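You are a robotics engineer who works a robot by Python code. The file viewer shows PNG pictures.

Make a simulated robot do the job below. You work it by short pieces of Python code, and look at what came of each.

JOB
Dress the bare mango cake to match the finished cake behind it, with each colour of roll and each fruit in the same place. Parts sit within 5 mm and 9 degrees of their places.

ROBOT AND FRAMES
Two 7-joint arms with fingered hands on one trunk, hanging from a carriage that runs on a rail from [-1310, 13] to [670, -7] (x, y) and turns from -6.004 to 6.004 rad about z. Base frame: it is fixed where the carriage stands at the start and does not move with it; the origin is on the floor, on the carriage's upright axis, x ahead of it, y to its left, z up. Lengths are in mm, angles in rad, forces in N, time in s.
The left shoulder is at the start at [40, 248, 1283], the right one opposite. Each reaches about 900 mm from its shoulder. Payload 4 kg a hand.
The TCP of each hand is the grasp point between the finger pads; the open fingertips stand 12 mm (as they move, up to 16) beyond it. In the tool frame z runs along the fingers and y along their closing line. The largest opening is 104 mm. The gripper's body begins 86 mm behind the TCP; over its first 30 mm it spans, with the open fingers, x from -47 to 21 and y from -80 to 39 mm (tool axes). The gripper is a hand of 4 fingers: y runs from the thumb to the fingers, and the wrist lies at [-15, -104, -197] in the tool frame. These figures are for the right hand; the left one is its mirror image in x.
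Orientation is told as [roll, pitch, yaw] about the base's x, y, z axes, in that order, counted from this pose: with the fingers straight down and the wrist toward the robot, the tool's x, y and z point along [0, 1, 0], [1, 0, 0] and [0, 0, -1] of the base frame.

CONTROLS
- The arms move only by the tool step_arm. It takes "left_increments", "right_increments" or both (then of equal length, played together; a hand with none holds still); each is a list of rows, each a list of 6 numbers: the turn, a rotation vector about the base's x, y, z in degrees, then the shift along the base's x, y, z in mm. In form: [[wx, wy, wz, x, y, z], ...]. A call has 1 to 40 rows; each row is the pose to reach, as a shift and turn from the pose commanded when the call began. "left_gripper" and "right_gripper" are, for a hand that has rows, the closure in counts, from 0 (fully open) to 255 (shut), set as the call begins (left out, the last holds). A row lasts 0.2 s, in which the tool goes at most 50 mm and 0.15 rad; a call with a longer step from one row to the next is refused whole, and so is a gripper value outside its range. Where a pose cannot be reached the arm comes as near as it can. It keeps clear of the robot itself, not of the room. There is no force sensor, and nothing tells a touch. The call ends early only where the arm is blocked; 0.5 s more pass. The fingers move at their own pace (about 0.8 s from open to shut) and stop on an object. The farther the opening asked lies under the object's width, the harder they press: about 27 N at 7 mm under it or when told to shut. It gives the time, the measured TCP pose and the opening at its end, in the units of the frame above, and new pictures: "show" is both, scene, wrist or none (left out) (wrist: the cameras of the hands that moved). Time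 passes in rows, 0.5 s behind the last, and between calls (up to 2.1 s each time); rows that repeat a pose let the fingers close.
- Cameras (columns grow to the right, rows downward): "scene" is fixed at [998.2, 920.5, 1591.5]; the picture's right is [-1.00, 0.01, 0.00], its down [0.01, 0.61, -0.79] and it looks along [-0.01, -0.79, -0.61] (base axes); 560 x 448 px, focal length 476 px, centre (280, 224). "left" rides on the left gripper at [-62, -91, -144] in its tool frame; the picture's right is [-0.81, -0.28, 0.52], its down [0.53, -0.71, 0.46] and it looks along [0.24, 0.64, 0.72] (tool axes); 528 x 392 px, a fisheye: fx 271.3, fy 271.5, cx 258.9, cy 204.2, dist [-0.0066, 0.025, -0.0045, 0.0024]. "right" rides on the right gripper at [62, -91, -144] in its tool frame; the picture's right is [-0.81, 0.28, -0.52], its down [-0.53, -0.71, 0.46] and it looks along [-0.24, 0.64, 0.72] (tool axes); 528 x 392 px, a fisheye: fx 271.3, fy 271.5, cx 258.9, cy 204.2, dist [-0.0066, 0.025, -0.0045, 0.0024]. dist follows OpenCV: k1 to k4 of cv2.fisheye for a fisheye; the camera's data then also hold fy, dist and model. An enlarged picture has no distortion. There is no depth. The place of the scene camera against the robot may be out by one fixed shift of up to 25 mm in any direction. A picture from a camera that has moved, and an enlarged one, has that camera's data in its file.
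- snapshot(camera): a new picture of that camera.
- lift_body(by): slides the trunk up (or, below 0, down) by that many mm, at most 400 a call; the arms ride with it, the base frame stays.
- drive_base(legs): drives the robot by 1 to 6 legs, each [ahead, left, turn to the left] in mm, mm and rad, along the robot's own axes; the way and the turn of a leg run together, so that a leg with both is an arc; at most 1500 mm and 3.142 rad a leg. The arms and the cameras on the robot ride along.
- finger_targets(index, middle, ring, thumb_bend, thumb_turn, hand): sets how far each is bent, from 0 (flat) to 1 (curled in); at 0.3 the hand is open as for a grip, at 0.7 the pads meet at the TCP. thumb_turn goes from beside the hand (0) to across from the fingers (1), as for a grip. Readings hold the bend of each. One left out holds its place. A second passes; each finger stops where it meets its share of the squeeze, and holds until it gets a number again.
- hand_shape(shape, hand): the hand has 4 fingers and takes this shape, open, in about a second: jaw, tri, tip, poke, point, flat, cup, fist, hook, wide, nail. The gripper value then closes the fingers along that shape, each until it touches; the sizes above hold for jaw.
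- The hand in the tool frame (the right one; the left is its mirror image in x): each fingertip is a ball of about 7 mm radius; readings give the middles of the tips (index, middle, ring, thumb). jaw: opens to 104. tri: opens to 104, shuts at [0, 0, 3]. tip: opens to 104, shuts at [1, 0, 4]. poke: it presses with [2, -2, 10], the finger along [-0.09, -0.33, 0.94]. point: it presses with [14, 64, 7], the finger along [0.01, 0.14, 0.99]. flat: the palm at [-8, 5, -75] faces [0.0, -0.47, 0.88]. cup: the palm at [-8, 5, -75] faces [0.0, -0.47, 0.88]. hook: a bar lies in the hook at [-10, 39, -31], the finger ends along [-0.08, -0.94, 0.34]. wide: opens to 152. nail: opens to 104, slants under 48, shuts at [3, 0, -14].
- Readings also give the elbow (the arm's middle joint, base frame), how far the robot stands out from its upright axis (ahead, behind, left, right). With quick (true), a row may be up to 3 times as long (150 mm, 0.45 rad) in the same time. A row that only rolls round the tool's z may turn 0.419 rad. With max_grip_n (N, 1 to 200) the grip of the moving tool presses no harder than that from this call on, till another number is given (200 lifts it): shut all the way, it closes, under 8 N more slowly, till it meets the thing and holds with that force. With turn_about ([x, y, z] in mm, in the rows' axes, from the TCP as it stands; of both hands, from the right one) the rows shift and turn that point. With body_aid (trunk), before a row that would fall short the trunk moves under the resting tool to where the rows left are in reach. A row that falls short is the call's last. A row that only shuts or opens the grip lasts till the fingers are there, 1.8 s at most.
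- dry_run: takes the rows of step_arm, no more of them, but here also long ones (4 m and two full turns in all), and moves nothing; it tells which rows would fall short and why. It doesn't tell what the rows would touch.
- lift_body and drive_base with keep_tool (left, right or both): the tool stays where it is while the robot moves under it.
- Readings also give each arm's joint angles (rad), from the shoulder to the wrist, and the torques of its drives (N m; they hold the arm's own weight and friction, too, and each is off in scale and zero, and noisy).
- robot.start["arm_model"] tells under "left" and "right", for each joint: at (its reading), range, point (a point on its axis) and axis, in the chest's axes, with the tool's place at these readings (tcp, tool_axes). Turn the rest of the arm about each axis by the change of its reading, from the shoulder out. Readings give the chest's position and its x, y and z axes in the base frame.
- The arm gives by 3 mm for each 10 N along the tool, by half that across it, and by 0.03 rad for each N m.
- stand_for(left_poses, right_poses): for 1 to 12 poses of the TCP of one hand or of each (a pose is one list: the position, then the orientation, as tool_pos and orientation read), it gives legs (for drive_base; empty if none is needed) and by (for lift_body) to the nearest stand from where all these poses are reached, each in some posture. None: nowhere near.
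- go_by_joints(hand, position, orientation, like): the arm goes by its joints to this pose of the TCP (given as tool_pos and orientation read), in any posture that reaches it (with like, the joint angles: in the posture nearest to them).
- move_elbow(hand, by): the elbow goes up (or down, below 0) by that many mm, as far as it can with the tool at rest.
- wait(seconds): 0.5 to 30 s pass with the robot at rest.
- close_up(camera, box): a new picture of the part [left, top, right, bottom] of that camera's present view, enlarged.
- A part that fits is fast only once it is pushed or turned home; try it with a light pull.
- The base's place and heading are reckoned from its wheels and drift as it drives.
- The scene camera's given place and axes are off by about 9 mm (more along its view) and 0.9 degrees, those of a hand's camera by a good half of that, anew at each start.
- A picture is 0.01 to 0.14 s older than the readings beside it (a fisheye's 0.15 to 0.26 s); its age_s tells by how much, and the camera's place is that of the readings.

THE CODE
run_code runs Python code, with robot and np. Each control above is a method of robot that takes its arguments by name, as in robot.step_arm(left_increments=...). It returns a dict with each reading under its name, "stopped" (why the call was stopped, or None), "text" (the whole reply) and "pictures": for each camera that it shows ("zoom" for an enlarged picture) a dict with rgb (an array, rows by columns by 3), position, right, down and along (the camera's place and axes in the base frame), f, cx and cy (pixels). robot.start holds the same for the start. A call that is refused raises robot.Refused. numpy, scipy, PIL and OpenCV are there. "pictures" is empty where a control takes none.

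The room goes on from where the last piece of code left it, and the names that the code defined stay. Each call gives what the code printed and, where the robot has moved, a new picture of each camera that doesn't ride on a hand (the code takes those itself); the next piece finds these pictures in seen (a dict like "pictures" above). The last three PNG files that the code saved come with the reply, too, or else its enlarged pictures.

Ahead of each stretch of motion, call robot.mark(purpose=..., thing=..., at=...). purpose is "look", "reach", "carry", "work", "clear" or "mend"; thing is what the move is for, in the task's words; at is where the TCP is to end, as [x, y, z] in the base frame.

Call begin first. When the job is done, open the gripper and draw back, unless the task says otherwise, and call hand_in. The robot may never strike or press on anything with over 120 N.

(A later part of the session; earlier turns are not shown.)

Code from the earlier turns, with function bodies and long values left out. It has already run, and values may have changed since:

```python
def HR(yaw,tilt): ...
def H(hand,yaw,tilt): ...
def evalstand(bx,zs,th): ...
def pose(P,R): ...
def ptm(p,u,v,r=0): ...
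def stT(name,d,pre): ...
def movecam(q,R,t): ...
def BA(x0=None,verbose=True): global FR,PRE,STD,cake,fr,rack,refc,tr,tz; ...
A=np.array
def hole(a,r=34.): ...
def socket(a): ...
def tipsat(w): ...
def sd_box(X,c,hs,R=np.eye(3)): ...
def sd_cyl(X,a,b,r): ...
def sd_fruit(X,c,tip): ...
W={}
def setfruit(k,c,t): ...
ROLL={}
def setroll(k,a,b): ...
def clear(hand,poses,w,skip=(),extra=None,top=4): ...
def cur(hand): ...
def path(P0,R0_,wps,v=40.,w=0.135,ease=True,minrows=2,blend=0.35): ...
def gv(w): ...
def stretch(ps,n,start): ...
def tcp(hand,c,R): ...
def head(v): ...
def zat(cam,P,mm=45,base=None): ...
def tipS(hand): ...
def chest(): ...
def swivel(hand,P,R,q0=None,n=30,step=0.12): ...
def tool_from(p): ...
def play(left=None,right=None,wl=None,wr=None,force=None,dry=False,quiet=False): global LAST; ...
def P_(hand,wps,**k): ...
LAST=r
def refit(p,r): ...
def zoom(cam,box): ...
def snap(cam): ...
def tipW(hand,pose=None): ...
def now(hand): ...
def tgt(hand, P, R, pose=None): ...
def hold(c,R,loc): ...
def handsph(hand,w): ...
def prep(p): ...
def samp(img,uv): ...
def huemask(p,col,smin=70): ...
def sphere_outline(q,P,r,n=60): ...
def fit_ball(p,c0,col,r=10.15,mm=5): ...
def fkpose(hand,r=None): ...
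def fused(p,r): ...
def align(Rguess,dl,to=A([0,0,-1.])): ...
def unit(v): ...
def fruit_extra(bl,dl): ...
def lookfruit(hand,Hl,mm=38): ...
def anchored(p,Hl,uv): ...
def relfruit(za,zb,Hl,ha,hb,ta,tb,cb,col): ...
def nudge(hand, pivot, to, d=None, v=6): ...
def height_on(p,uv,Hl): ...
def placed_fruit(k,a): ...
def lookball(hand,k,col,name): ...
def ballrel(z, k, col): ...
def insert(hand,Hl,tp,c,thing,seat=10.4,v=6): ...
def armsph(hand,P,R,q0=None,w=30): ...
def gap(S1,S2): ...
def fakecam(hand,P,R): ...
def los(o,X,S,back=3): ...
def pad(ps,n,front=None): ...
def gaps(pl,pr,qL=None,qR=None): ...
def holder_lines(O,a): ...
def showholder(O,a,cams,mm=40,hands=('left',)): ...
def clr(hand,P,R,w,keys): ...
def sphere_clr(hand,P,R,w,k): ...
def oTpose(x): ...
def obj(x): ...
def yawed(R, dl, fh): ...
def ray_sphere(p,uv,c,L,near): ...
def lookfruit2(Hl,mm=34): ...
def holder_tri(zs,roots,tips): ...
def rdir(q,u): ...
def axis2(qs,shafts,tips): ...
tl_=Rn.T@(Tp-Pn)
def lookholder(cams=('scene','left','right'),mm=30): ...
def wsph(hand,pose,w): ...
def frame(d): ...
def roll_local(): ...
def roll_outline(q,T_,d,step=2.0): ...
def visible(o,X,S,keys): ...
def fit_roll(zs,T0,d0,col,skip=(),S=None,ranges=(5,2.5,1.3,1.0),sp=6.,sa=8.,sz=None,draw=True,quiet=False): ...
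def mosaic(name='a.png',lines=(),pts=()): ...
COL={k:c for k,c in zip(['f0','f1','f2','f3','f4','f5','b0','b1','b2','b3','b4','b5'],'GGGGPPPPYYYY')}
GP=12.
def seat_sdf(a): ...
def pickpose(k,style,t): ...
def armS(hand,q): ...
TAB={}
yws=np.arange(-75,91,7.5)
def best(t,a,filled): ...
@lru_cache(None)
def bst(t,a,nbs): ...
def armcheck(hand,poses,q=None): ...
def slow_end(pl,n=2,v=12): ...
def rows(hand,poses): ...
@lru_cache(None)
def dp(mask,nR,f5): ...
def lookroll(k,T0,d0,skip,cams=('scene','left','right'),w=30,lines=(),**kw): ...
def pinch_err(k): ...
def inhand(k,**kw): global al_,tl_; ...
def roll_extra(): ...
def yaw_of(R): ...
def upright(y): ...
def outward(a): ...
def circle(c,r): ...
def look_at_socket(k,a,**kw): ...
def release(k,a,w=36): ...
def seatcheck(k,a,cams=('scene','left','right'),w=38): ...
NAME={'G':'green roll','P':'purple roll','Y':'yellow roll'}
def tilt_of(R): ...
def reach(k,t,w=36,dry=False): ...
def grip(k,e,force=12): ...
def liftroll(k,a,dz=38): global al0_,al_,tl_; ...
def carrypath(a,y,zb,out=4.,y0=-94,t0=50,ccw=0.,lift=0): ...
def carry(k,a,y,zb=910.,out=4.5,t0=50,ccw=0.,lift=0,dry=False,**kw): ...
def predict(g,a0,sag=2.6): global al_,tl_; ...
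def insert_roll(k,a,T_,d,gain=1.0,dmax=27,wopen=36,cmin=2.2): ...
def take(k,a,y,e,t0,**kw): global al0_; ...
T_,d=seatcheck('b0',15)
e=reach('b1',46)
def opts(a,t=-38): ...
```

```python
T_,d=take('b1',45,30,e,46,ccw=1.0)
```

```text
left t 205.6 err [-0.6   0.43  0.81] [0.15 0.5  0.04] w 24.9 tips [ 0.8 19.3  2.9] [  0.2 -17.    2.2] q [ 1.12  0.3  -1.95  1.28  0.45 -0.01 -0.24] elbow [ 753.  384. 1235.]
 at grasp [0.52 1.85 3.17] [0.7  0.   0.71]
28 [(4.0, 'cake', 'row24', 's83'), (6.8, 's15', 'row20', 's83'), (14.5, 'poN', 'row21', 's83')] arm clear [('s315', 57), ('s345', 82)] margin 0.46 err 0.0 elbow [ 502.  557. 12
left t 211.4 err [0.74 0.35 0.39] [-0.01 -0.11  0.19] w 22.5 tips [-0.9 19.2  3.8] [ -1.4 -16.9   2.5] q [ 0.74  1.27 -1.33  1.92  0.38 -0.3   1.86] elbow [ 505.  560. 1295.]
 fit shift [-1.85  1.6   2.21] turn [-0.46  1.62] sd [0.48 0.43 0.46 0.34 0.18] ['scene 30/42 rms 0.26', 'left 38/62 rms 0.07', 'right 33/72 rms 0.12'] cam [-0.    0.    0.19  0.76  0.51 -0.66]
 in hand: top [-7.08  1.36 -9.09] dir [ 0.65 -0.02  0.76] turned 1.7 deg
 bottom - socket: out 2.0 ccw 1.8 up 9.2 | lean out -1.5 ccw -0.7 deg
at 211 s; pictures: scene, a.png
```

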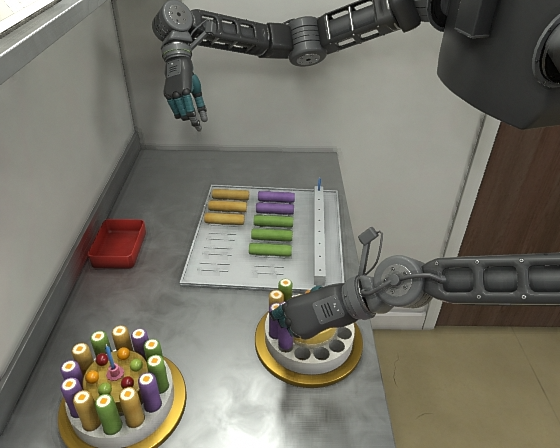

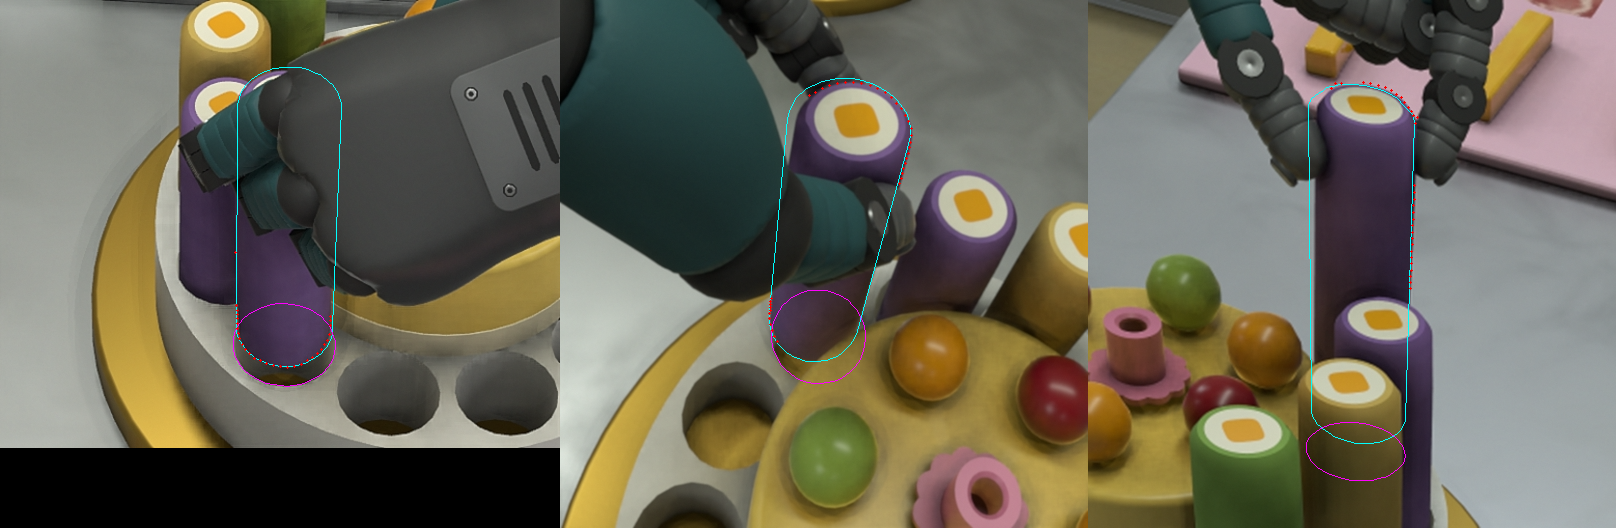

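```python
T_,d=insert_roll('b1',45,T_,d)
```

```text
depth 23 [(2.2, 'poN', 'row0', 's1'), (9.3, 'pgE', 'row0', 's23')]
left t 213.5 err [0.15 0.47 0.64] [-0.16 -0.21  0.14] w 22.5 tips [-0.9 19.2  3.8] [ -1.4 -16.9   2.5] q [ 0.65  1.22 -1.29  1.87  0.17 -0.3   2.  ] elbow [ 508.  552. 1278.]
 fit shift [ 1.65  0.37 -2.29] turn [-0.82 -0.78] sd [0.46 0.61 0.66 0.57 1.16] ['scene 9/9 rms 0.07', 'left 30/32 rms 0.11', 'right 21/36 rms 0.35'] cam [ 0.04  0.    0.32  0.57  0.9  -0.47]
 now: top off [0.62 1.05] depth 25.5 lean 0.9
at 213 s; pictures: scene, a.png
```

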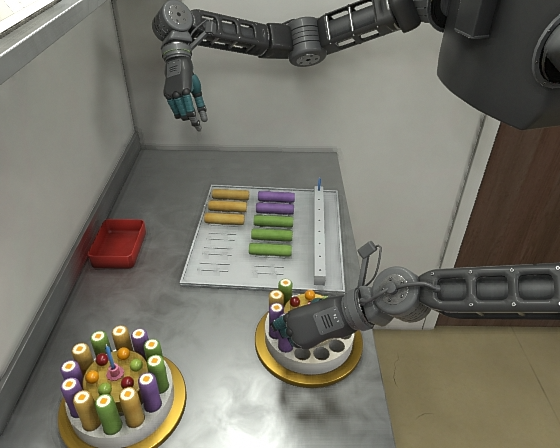

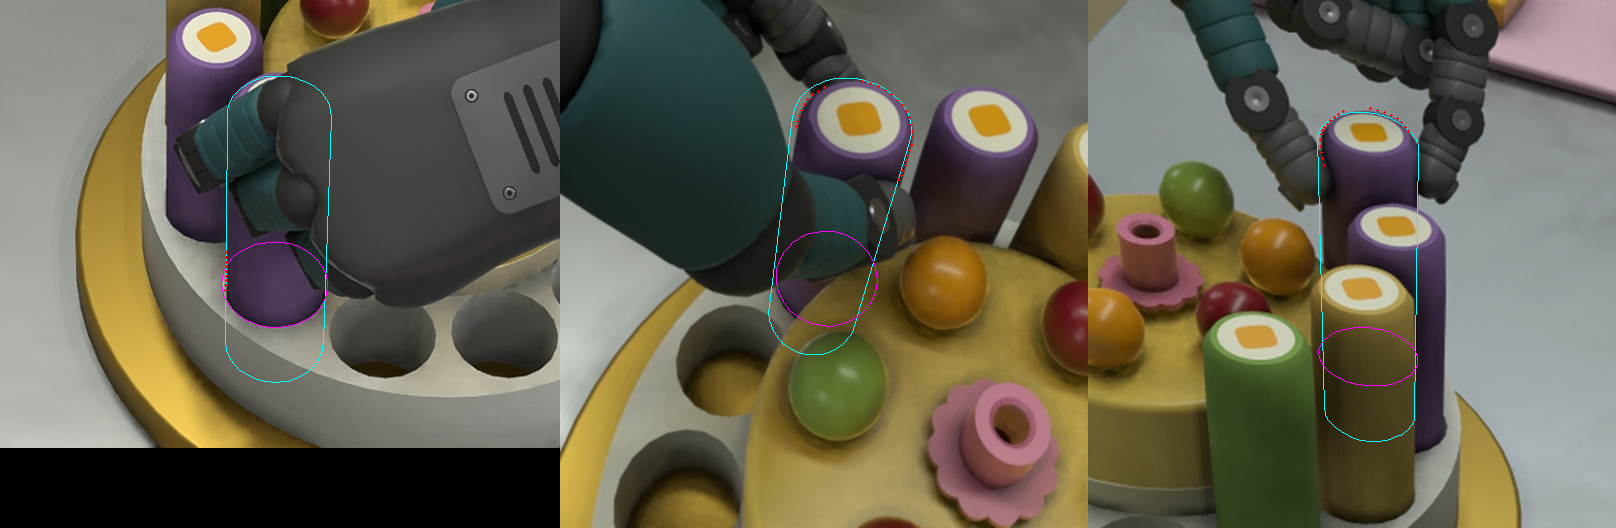

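```python
release('b1',45); T_,d=seatcheck('b1',45); assert abs(T_[2]-socket(45)[2]-67.8)<2.5
e=reach('b3',50); opts(75)
```

```text
left t 214.6 err [0.05 0.57 0.84] [-0.16 -0.21  0.14] w 36.5 tips [-0.6 24.6  3. ] [  0.1 -26.    3.1] q [ 0.65  1.22 -1.29  1.87  0.17 -0.3   2.  ] elbow [ 508.  552. 1278.]
 fit shift [ 0.41  0.43 -0.86] turn [-0.03  0.01] sd [0.46 0.62 0.68 0.66 1.34] ['scene 8/8 rms 0.03', 'left 25/31 rms 0.14', 'right 25/41 rms 0.49'] cam [ 0.02  0.    0.14  0.21  0.27 -0.3 ]
 socket 45 top over ring 67.6 off [0.42 0.43] lean 0.0
27 [(2.9, 'b3', 'row26', 's1'), (3.6, 'b4', 'row26', 's10'), (4.3, 'floor', 'row26', 's0'), (6.1, 'f4', 'row26', 's6')] arm clear [('rack', 78), ('table', 105)] margin 0.50 err 0.0 elbow [ 754.  319. 
left t 220.3 err [0.38 1.96 2.29] [ 0.09  0.49 -0.09] w 36.3 tips [-0.6 24.6  3. ] [  0.1 -26.    3.1] q [ 1.01  0.1  -1.88  1.2  -0.08 -0.17  0.2 ] elbow [ 762.  316. 1202.]
pinch err along/side/up [0.14 1.27 0.53]
75 [-60, -30] [(22.5, 5.2, [32, 64]), (30.0, 8.5, [32, 64]), (37.5, 6.9, [41, 64]), (45.0, 5.4, [50, 68]), (52.5, 4.3, [60, 68]), (60.0, 3.9, [64, 66]), (67.5, 4.1, [71, 66]), (75.0, 4.9, [83, 64]), (82.5, 6.2, [83, 63]), (90.0, 8.0, [82, 63])]
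at 220 s; pictures: scene, a.png, b.png
```

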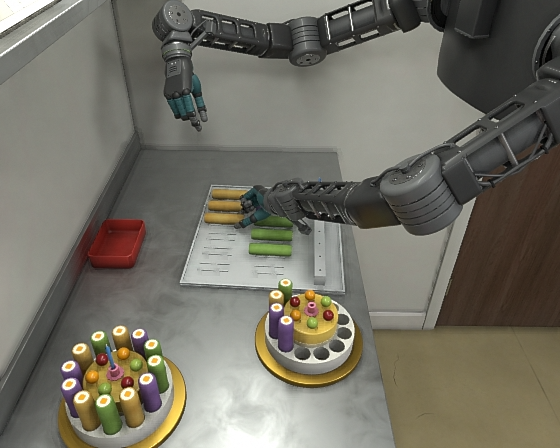

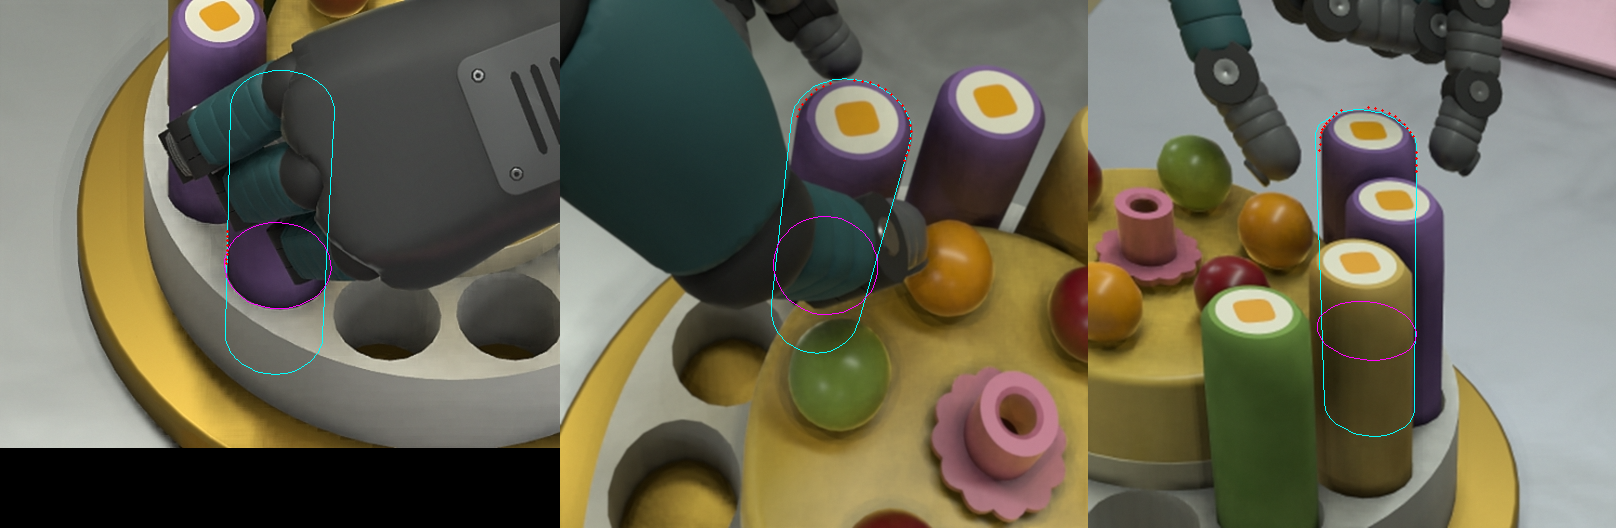

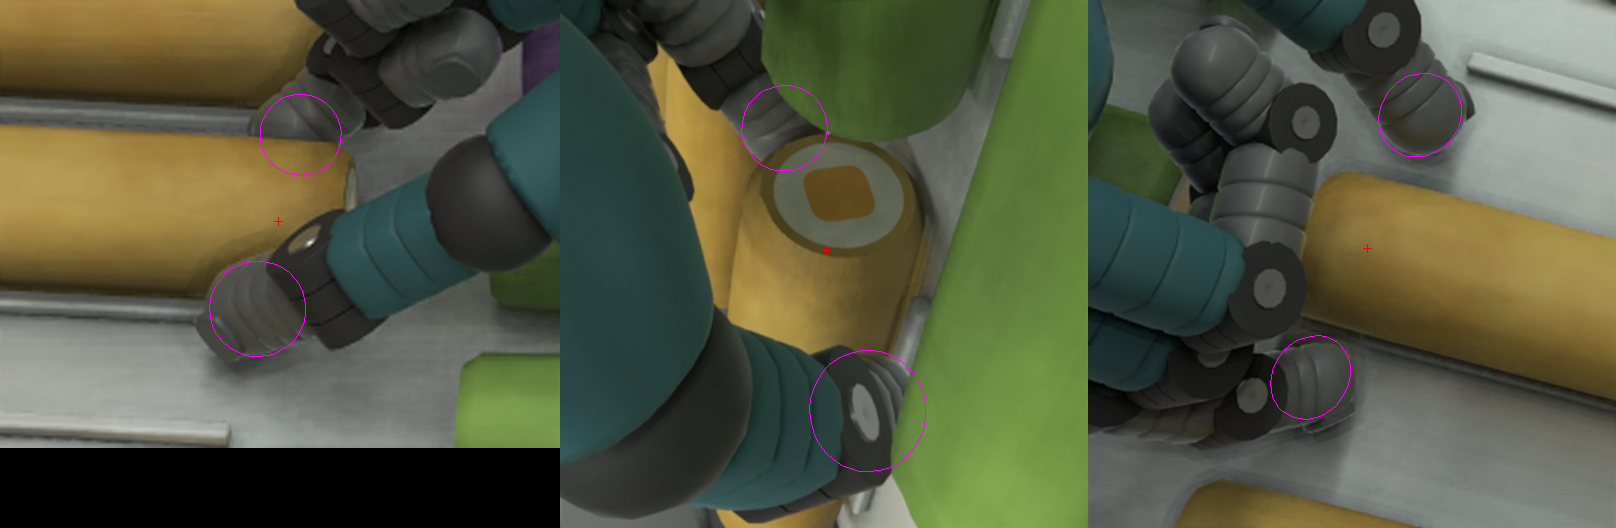

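```python
T_,d=take('b3',75,36,e,50,ccw=1.0,out=5)
```

```text
left t 221.4 err [0.78 0.06 0.69] [ 0.1   0.55 -0.03] w 22.8 tips [ 0.4 18.1  4.2] [ -0.1 -18.4   2.5] q [ 1.01  0.09 -1.87  1.2  -0.08 -0.17  0.2 ] elbow [ 761.  318. 1201.]
 at grasp [-0.5   0.55  3.04] [ 0.65 -0.    0.76]
28 [(4.0, 'cake', 'row24', 's83'), (6.4, 's45', 'row20', 's83'), (13.8, 'pgE', 'row21', 's83')] arm clear [('rack', 96), ('table', 124)] margin 0.33 err 0.0 elbow [ 484.  564. 
left t 227.4 err [-1.76 -0.97  1.11] [0.17 0.04 0.21] w 22.9 tips [ 0.3 16.6  2.9] [ -0.1 -18.4   2.5] q [ 0.93  1.37 -1.58  2.05  0.15 -0.43  2.16] elbow [ 490.  567. 1328.]
 fit shift [ 0.27  1.38 -1.49] turn [-0.07 -0.13] sd [0.37 0.44 0.47 0.17 0.12] ['scene 26/60 rms 0.50', 'left 62/64 rms 0.12', 'right 65/71 rms 0.22'] cam [-0.16  0.15  1.05  0.43 -1.04 -1.31]
 in hand: top [-6.23  1.58 -5.82] dir [0.62 0.   0.79] turned 0.1 deg
 bottom - socket: out 5.7 ccw 2.9 up 6.3 | lean out 0.3 ccw 0.1 deg
at 227 s; pictures: scene, a.png
```

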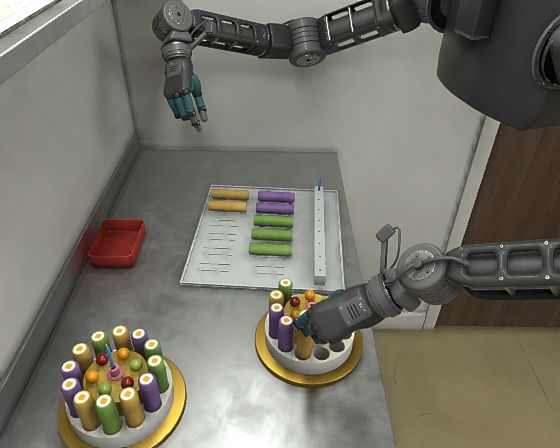

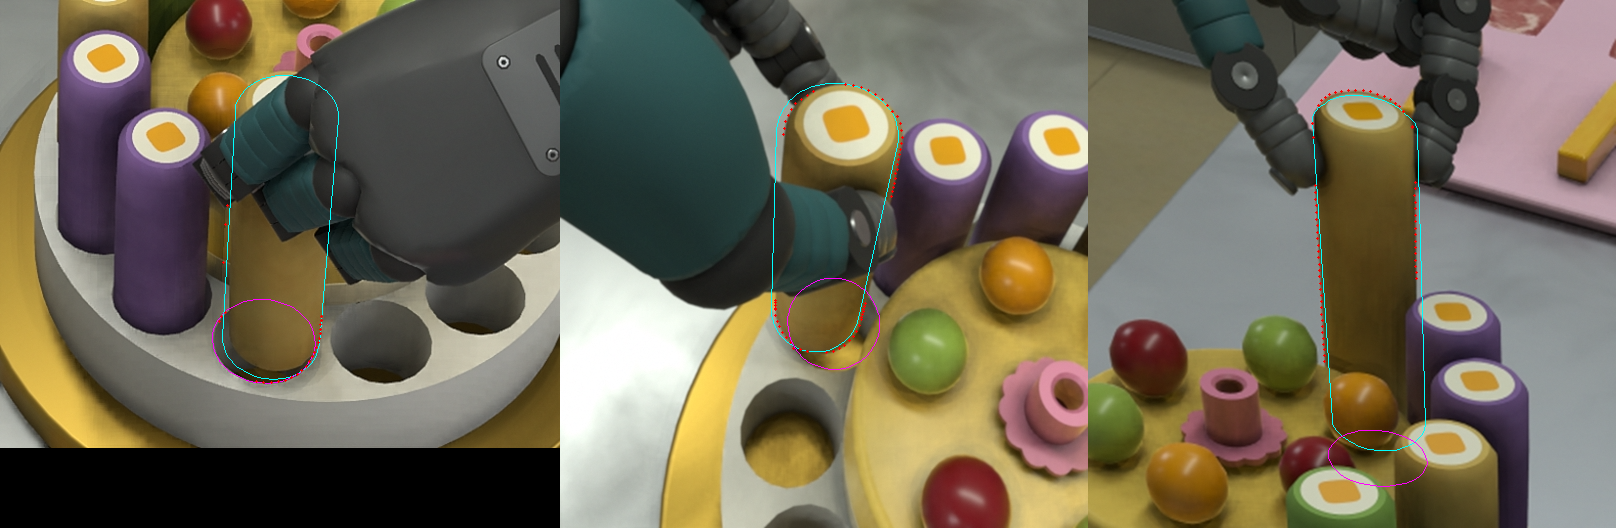

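```python
zs=fit_roll.last[0]
for z,pts in((zs[0],[(270,360),(270,376),(235,330),(224,335),(270,300)]),(zs[2],[(270,250),(250,330)]),(zs[1],[(250,320),(290,345)])):
    print(z['cam'],[z['hsv'][v,u] for u,v in pts])
SMIN={'Y':105,'G':90,'P':55}
_hm=huemask
def huemask(p,col,smin=70): return _hm(p,col,SMIN.get(col,smin))
T_,d=look_at_socket('b3',75,ranges=(4,2.5,1.3,1.0))
```

```text
scene [array([ 20., 157.,  99.]), array([ 21., 199.,  59.]), array([ 21., 142.,  81.]), array([23., 27., 76.]), array([ 20., 148., 114.])]
right [array([ 21., 182.,  80.]), array([ 21., 201.,  75.])]
left [array([ 21., 156., 118.]), array([ 22., 169., 173.])]
 fit shift [-0.6  -0.47 -1.88] turn [-0.05 -0.06] sd [0.34 0.44 0.48 0.17 0.12] ['scene 29/60 rms 0.51', 'left 64/67 rms 0.12', 'right 55/67 rms 0.28'] cam [ 0.24  0.06  0.98 -1.06 -0.26 -0.15]
 in hand: top [-5.11  0.81 -4.31] dir [0.62 0.   0.79] turned 0.1 deg
 bottom - socket: out 5.2 ccw 3.5 up 4.4 | lean out 0.3 ccw 0.2 deg
at 227 s; pictures: a.png
```

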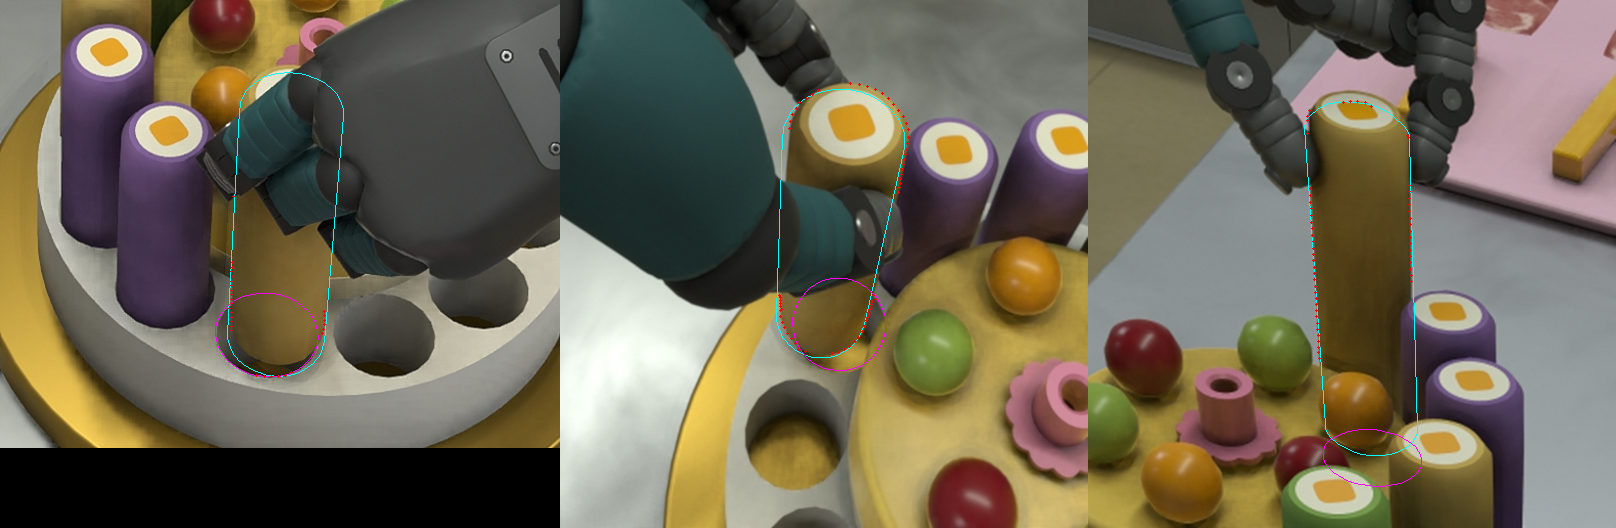

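```python
Pn,Rn=now('left'); tl_=tl_+Rn.T@A([0,-0.6,3.6])
T_,d=look_at_socket('b3',75,ranges=(1.3,1.0,0.8))
```

```text
fit shift [-0.69 -0.59 -0.33] turn [0.46 0.1 ] sd [0.34 0.41 0.46 0.15 0.12] ['scene 39/52 rms 0.31', 'left 65/72 rms 0.15', 'right 62/76 rms 0.20'] cam [ 0.27 -0.22 -0.38 -0.32  0.59 -0.01]
 in hand: top [-7.48 -0.51 -6.61] dir [0.61 0.   0.79] turned 0.5 deg
 bottom - socket: out 3.8 ccw 3.1 up 7.7 | lean out 0.3 ccw -0.3 deg
at 227 s; pictures: a.png
```

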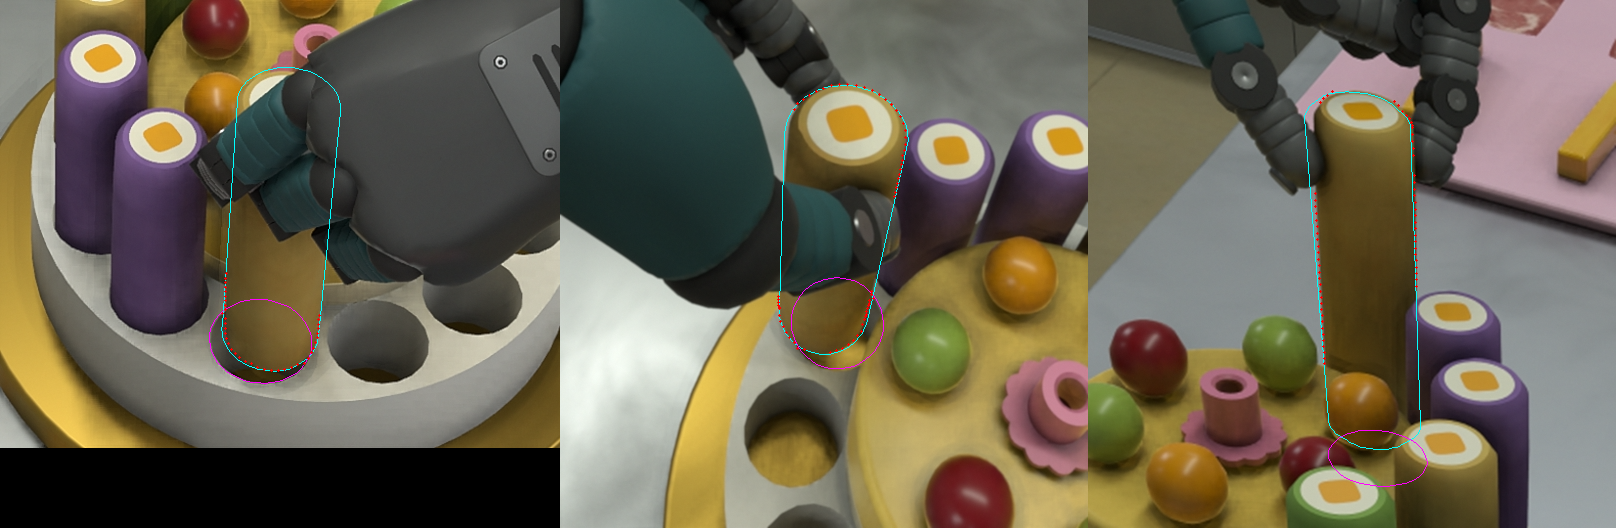

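```python
T_,d=insert_roll('b3',75,T_,d)
```

```text
depth 25 [(2.5, 'pgE', 'row0', 's1'), (10.6, 's45', 'row0', 's0')]
left t 229.3 err [ 0.17 -0.81  1.52] [0.17 0.04 0.21] w 22.9 tips [ 0.3 16.6  2.9] [ -0.1 -18.4   2.5] q [ 0.84  1.3  -1.54  1.97  0.02 -0.42  2.26] elbow [ 502.  563. 1302.]
 fit shift [ 1.12  0.95 -1.25] turn [-1.33  0.46] sd [0.4  0.52 0.58 0.45 0.77] ['scene 15/16 rms 0.14', 'left 36/36 rms 0.15', 'right 26/38 rms 0.09'] cam [ 0.05  0.05  0.44  0.2   0.49 -0.48]
 now: top off [2.73 1.23] depth 27.0 lean 1.0
at 229 s; pictures: scene, a.png
```

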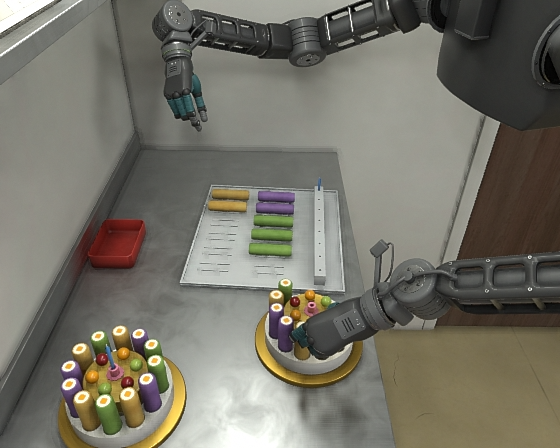

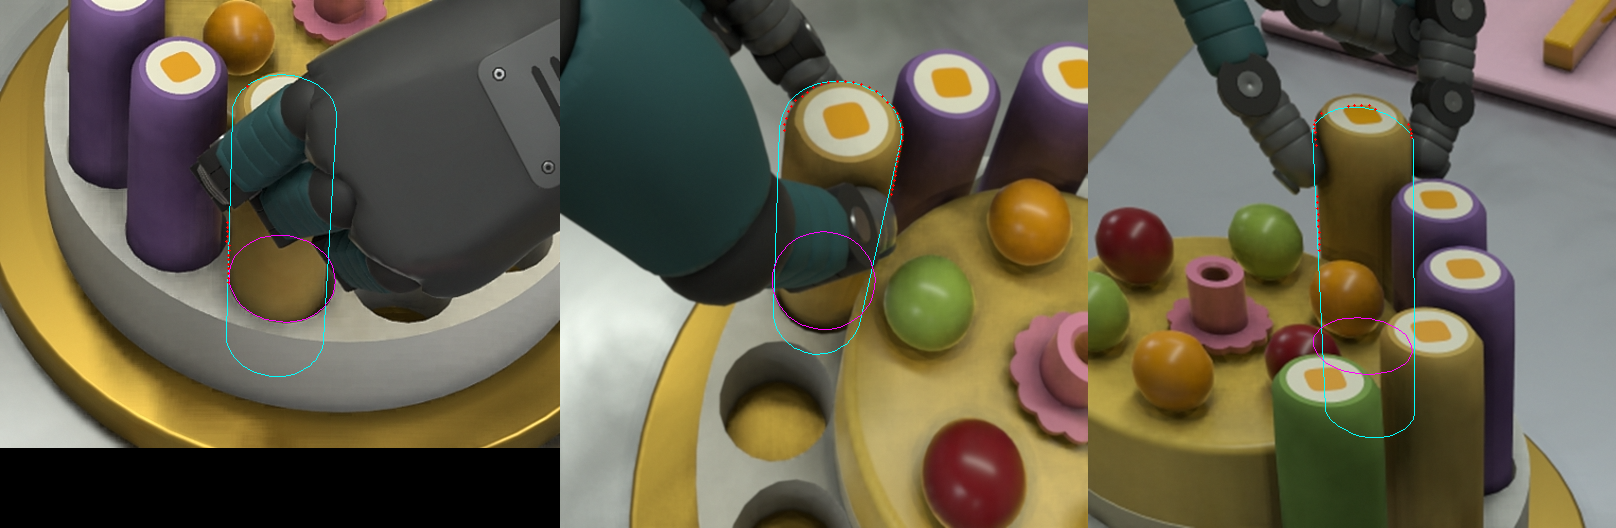

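```python
SMIN={'Y':60,'G':60,'P':50}
def seatcheck(k,a,cams=('scene','left','right'),w=38):
    T_,d=lookroll(k,socket(a)+[0,0,68.],A([0,0,-1.]),('s%d'%a,),cams=cams,w=w,lines=[circle(socket(a),15)],sa=1.5,sp=1.5,sz=6,ranges=(3,2,1.2))
    print(' socket',a,'top over ring %.1f'%(T_[2]-socket(a)[2]),'off',(T_-socket(a))[:2],'lean %.1f'%np.degrees(np.arccos(-d[2]))); return T_,d
release('b3',75); T_,d=seatcheck('b3',75); assert abs(T_[2]-socket(75)[2]-67.8)<2.5
e=reach('b4',50); opts(285)
```

```text
left t 230.6 err [ 0.27 -0.41  1.82] [0.17 0.04 0.21] w 35.7 tips [ 0.1 24.7  4.2] [  0.  -26.1   3.2] q [ 0.84  1.3  -1.55  1.97  0.02 -0.42  2.26] elbow [ 502.  563. 1302.]
 fit shift [ 1.09  1.16 -0.74] turn [-0.24  0.55] sd [0.4  0.6  0.67 0.5  0.83] ['scene 9/11 rms 0.05', 'left 33/33 rms 0.11', 'right 38/43 rms 0.13'] cam [-0.04 -0.    0.08  0.75  0.61 -0.68]
 socket 75 top over ring 67.3 off [1.16 1.28] lean 0.6
28 [(2.9, 'b4', 'row27', 's1'), (3.2, 'b5', 'row27', 's10'), (4.3, 'floor', 'row27', 's0'), (5.6, 'f5', 'row27', 's6')] arm clear [('rack', 78), ('table', 105)] margin 0.35 err 0.0 elbow [ 764.  270. 
left t 236.7 err [-0.41 -0.25  1.59] [-0.22  0.11 -0.17] w 35.9 tips [ 0.1 24.7  4.2] [  0.  -26.1   3.2] q [ 0.94 -0.04 -1.82  1.09 -0.01 -0.21  0.07] elbow [ 756.  273. 1186.]
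pinch err along/side/up [-0.68 -0.96 -0.13]
285 [30, 60] [(82.5, 5.2, [57, 87]), (90.0, 8.5, [57, 87])]
at 237 s; pictures: scene, a.png, b.png
```

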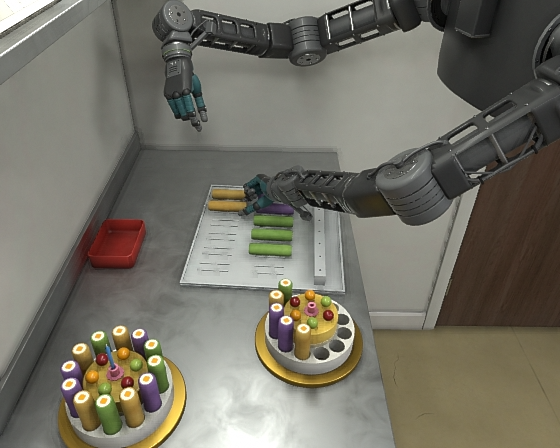

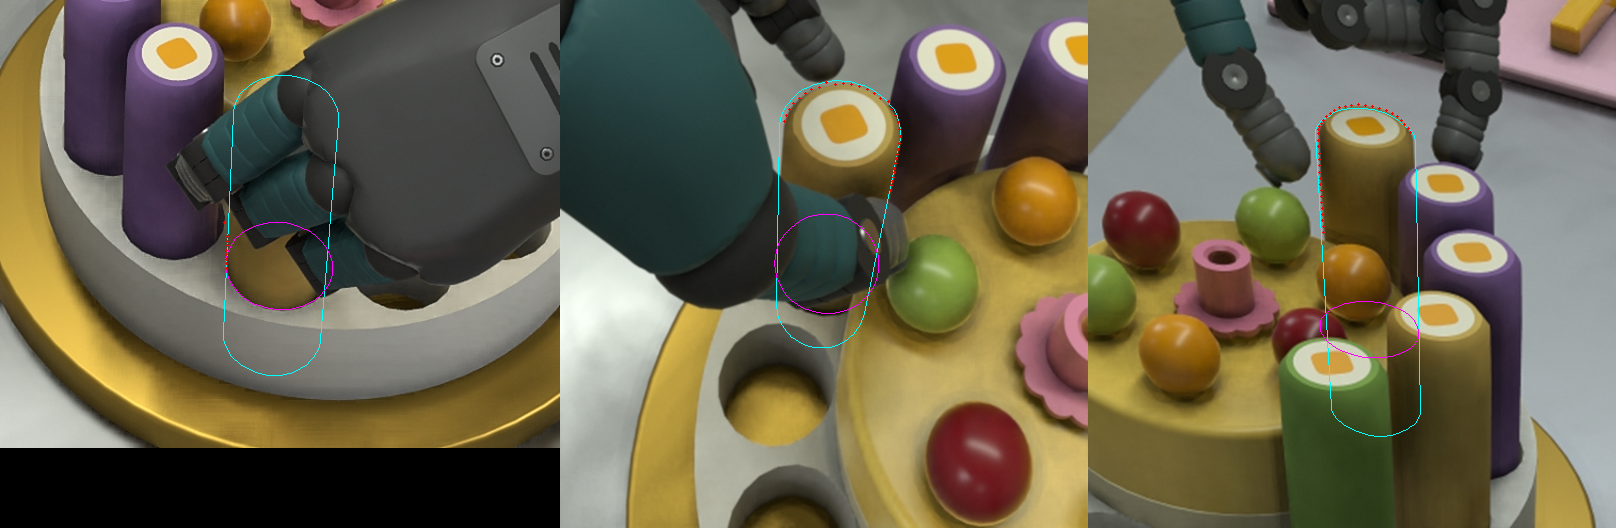

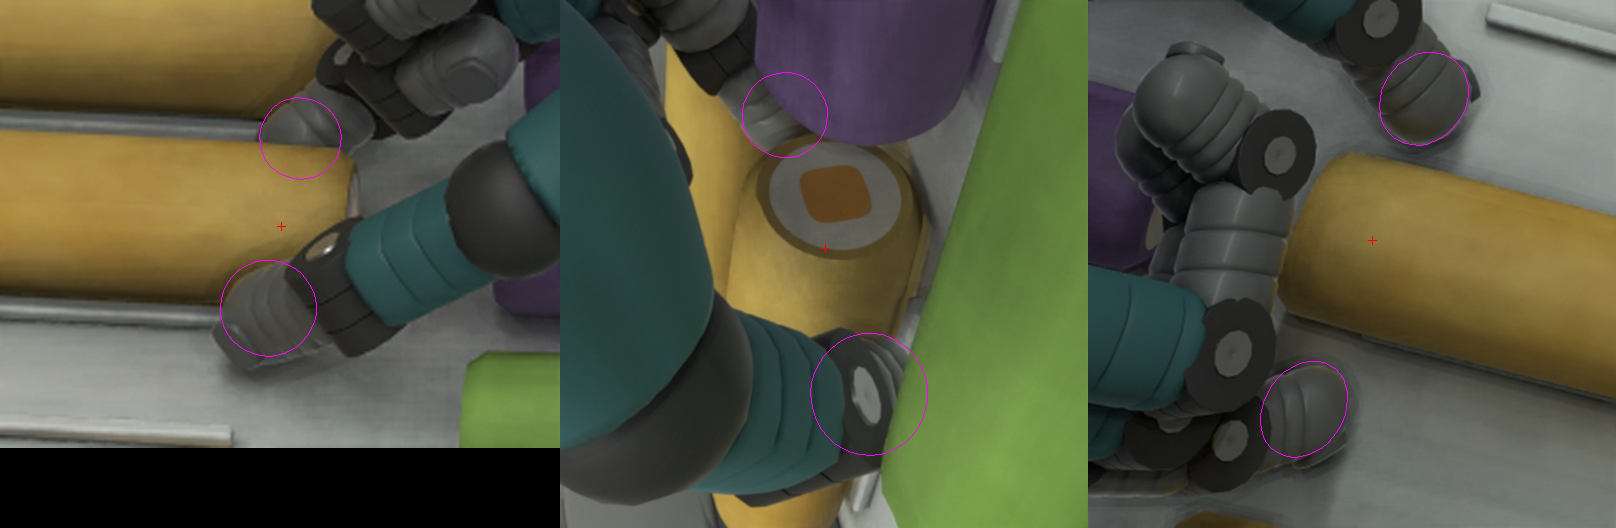

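```python
_Sr=wsph('right',now('right'),30)
W['rhand']=lambda X:(np.linalg.norm(X[:,None]-_Sr[None,:,:3],axis=-1)-_Sr[None,:,3]).min(1)-5
_fr=fit_roll
def look_at_socket(k,a,**kw):
    kw.setdefault('ranges',(2.6,1.8,1.2,1.0)); kw.setdefault('sp',3.); kw.setdefault('sa',3.)
    T_,d=inhand(k,lines=[circle(socket(a),15)],**kw); B=T_+100*d; e=B-socket(a); o=outward(a)
    print(' bottom - socket: out %.1f ccw %.1f up %.1f | lean out %.1f ccw %.1f deg'%(e@o,e@np.cross([0,0,1],o),e[2],np.degrees(d@o),np.degrees(d@np.cross([0,0,1],o)))); return T_,d
def lookroll(k,T0,d0,skip,cams=('scene','left','right'),w=30,lines=(),**kw):
    S=np.vstack([wsph('left',now('left'),w),wsph('right',now('right'),30)]); zs=[]
    for cam in cams:
        try: zs.append(zat(cam,T0+50*d0,64))
        except Exception as e: print(cam,'no view')
    r=fit_roll(zs,T0,d0,COL[k],skip=tuple(skip)+('rhand',),S=S,**kw); mosaic('a.png',lines=lines); return r
T_,d=take('b4',285,88,e,50,ccw=-1.0)
```

```text
left t 238.0 err [-0.21 -0.15  1.79] [-0.22  0.11 -0.06] w 24.2 tips [-0.2 16.4  4.8] [  0.1 -19.7   2.5] q [ 0.94 -0.04 -1.83  1.09 -0.01 -0.21  0.07] elbow [ 756.  273. 1186.]
 at grasp [ 0.12 -0.95  3.94] [ 0.64 -0.    0.76]
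34 [(4.0, 'cake', 'row30', 's83'), (8.0, 's315', 'row30', 's78'), (14.2, 'poT', 'row30', 's80')] arm clear [('rack', 95), ('table', 123)] margin 0.08 err 0.0 elbow [ 529.  381. 
left t 245.0 err [-0.15  0.31  2.5 ] [-0.03 -0.17  0.24] w 23.3 tips [-0.2 16.9  4.1] [  0.1 -20.2   2.4] q [ 0.28  0.54 -0.99  2.11 -0.38 -1.8   2.41] elbow [ 553.  408. 1105.]
 fit shift [-1.04  0.76 -0.48] turn [ 0.47 -0.59] sd [0.27 0.44 0.4  0.1  0.15] ['scene 70/70 rms 0.19', 'left 65/70 rms 0.14', 'right 58/125 rms 0.28'] cam [-0.   -0.1  -0.46  0.25  0.38 -0.31]
 in hand: top [-5.96 -0.33 -5.92] dir [0.6  0.01 0.8 ] turned 0.8 deg
 bottom - socket: out 2.4 ccw -0.1 up 8.5 | lean out -0.3 ccw 0.8 deg
at 245 s; pictures: scene, a.png
```

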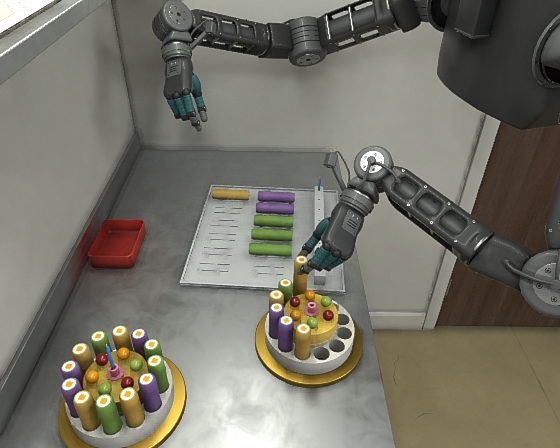

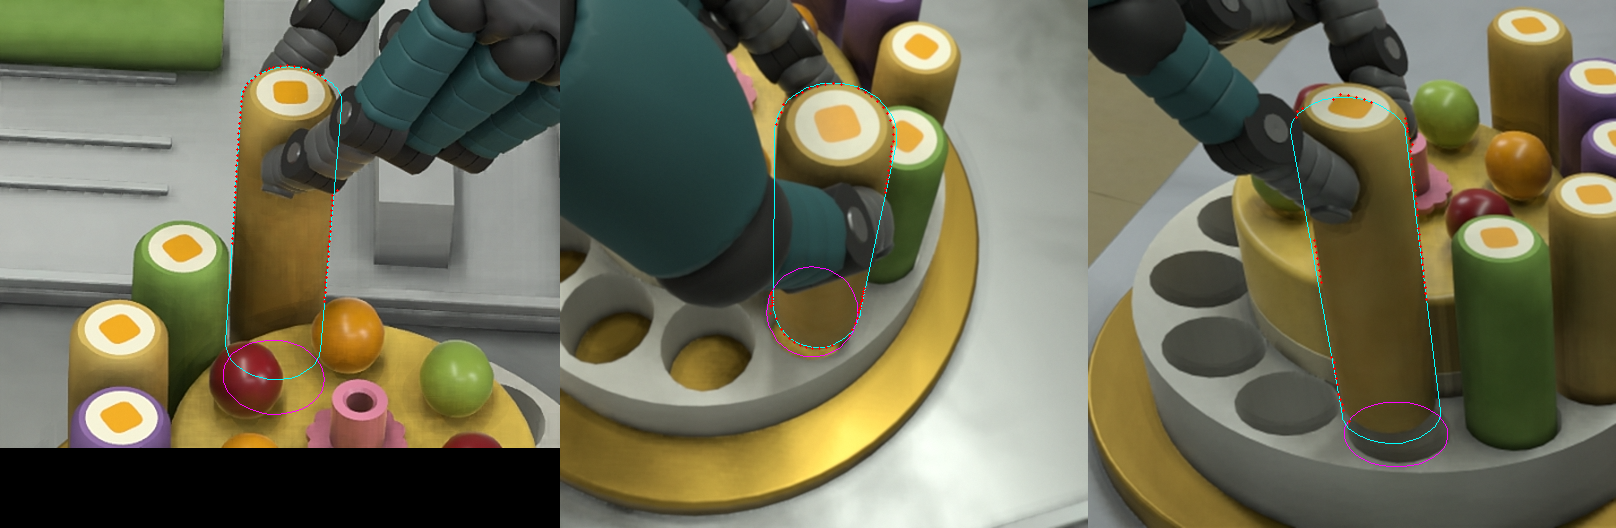

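```python
Pn,Rn=now('left'); tl_=tl_+Rn.T@(A([0,0,1.2])-1.2*outward(285))
T_,d=look_at_socket('b4',285,ranges=(1.3,1.0,0.8))
```

```text
fit shift [0.14 0.04 0.19] turn [0.06 0.29] sd [0.27 0.44 0.4  0.09 0.14] ['scene 68/69 rms 0.10', 'left 53/68 rms 0.18', 'right 82/126 rms 0.19'] cam [-0.18  0.07 -0.17  1.58 -0.13 -1.84]
 in hand: top [-6.63  0.93 -7.15] dir [0.6 0.  0.8] turned 0.3 deg
 bottom - socket: out 1.7 ccw -0.0 up 9.9 | lean out 0.0 ccw 0.8 deg
at 245 s; pictures: a.png
```

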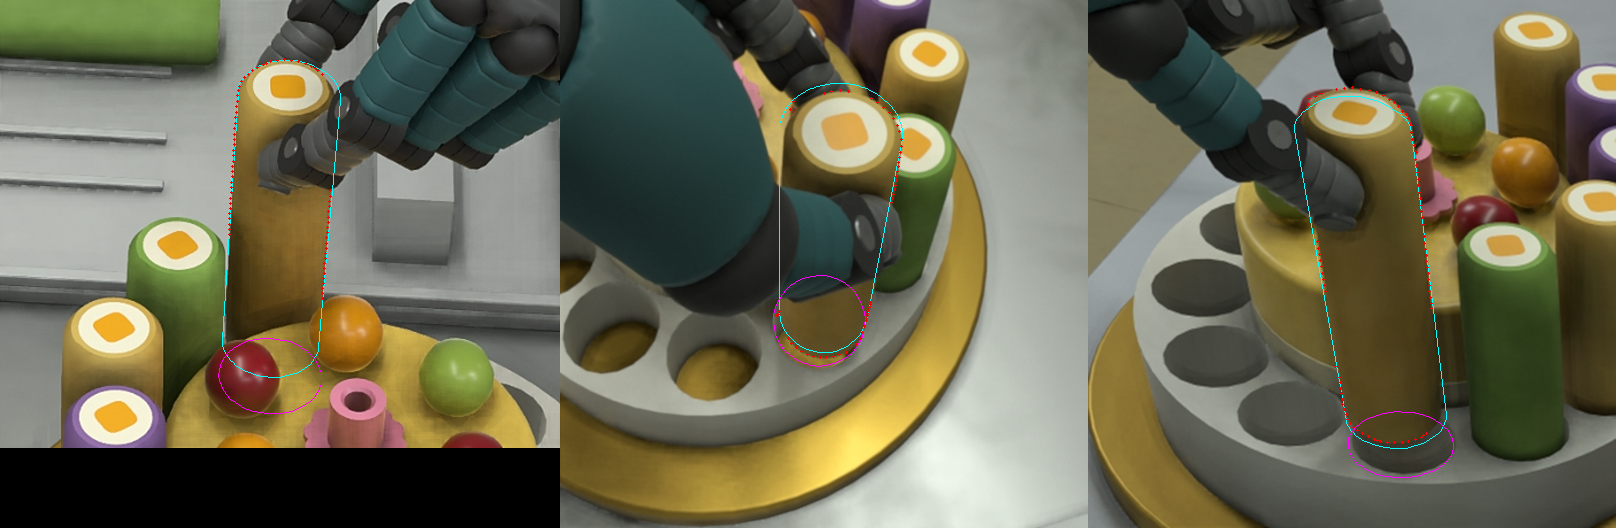

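```python
sh=A([0,0,-1.2])+0.6*outward(285); T_=T_+sh; tl_=tl_+Rn.T@sh
T_,d=insert_roll('b4',285,T_,d)
```

```text
depth 27 [(6.3, 's315', 'row0', 's0'), (6.8, 'poT', 'row0', 's0')]
left t 247.0 err [0.69 0.41 0.63] [ 0.13 -0.07  0.18] w 23.3 tips [-0.2 16.9  4.1] [  0.1 -20.2   2.4] q [ 0.24  0.53 -1.    2.02 -0.39 -1.72  2.45] elbow [ 541.  405. 1101.]
 fit shift [-0.76  0.08  0.56] turn [ 0.22 -0.3 ] sd [0.27 0.42 0.41 0.28 0.52] ['scene 48/50 rms 0.11', 'left 33/34 rms 0.10', 'right 53/76 rms 0.18'] cam [ 0.06  0.02  0.46  1.03  0.16 -1.08]
 now: top off [-1.09  0.17] depth 28.1 lean 0.5
at 247 s; pictures: scene, a.png
```

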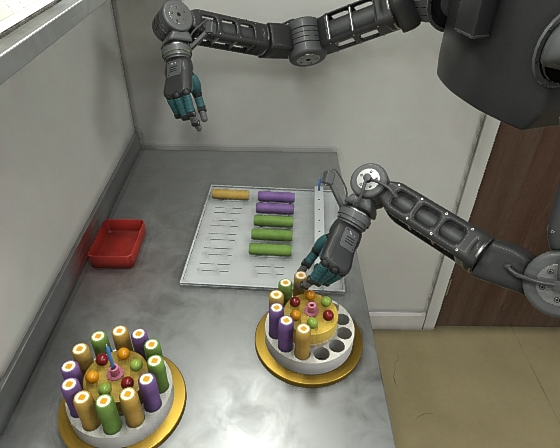

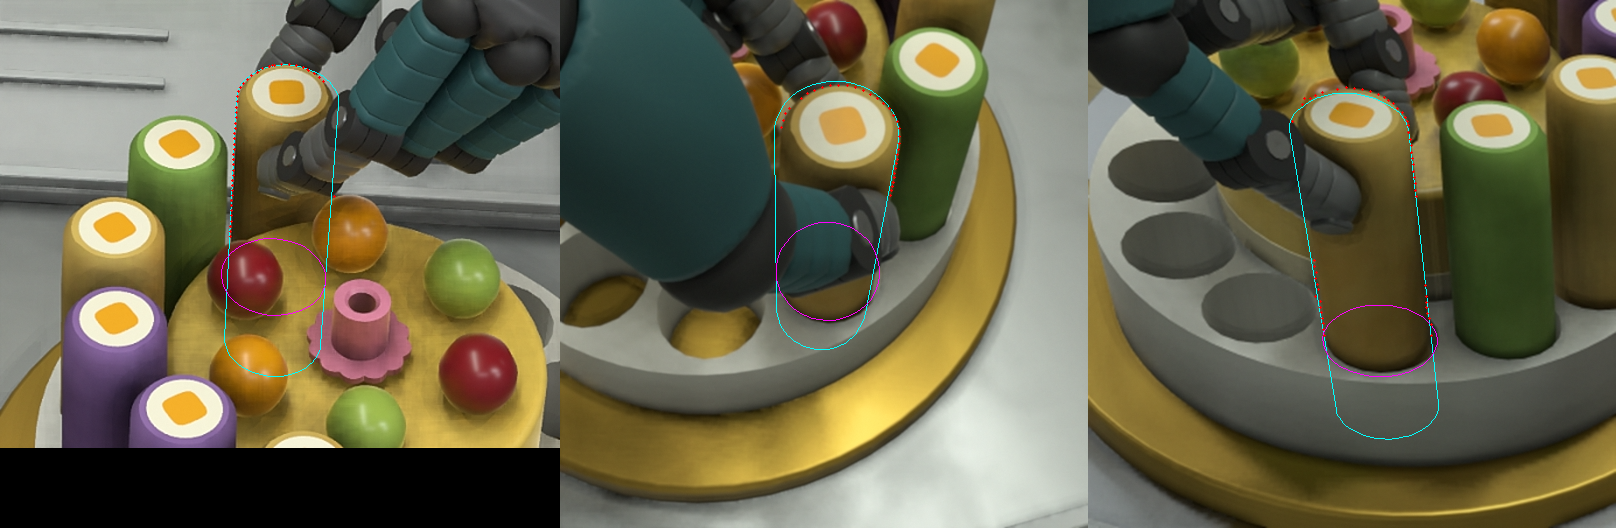

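```python
release('b4',285); T_,d=seatcheck('b4',285); assert abs(T_[2]-socket(285)[2]-67.8)<2.5
e=reach('f4',50); opts(255)
```

```text
left t 248.2 err [0.69 0.41 1.03] [ 0.13 -0.07  0.18] w 37.6 tips [ 0.2 25.2  4.1] [ -0.6 -25.5   2.5] q [ 0.24  0.53 -1.    2.03 -0.39 -1.72  2.45] elbow [ 541.  405. 1101.]
 fit shift [-1.19 -0.76 -0.17] turn [ 0.47 -0.89] sd [0.27 0.42 0.41 0.29 0.54] ['scene 45/46 rms 0.10', 'left 34/34 rms 0.09', 'right 55/72 rms 0.19'] cam [ 0.11 -0.03  0.33  0.62  0.23 -0.49]
 socket 285 top over ring 67.8 off [-1.32 -0.94] lean 1.0
33 [(2.9, 'f4', 'row32', 's1'), (3.0, 'f5', 'row32', 's10'), (3.3, 'f3', 'row32', 's21'), (4.3, 'floor', 'row32', 's0')] arm clear [('rack', 81), ('table', 105)] margin 0.22 err 0.0 elbow [ 718.  334. 
left t 255.3 err [-1.24  0.51  1.69] [0.12 0.03 0.13] w 37.6 tips [ 0.2 25.2  4.1] [ -0.6 -25.5   2.5] q [ 0.92  0.15 -1.95  1.56 -0.3  -0.53  0.33] elbow [ 733.  330. 1175.]
pinch err along/side/up [-1.11  0.21  0.69]
255 [30, 60] [(52.5, 4.6, [36, 91]), (60.0, 4.1, [43, 91]), (67.5, 4.3, [50, 91]), (75.0, 5.2, [59, 89]), (82.5, 6.6, [57, 89]), (90.0, 8.5, [57, 87])]
at 255 s; pictures: scene, a.png, b.png
```

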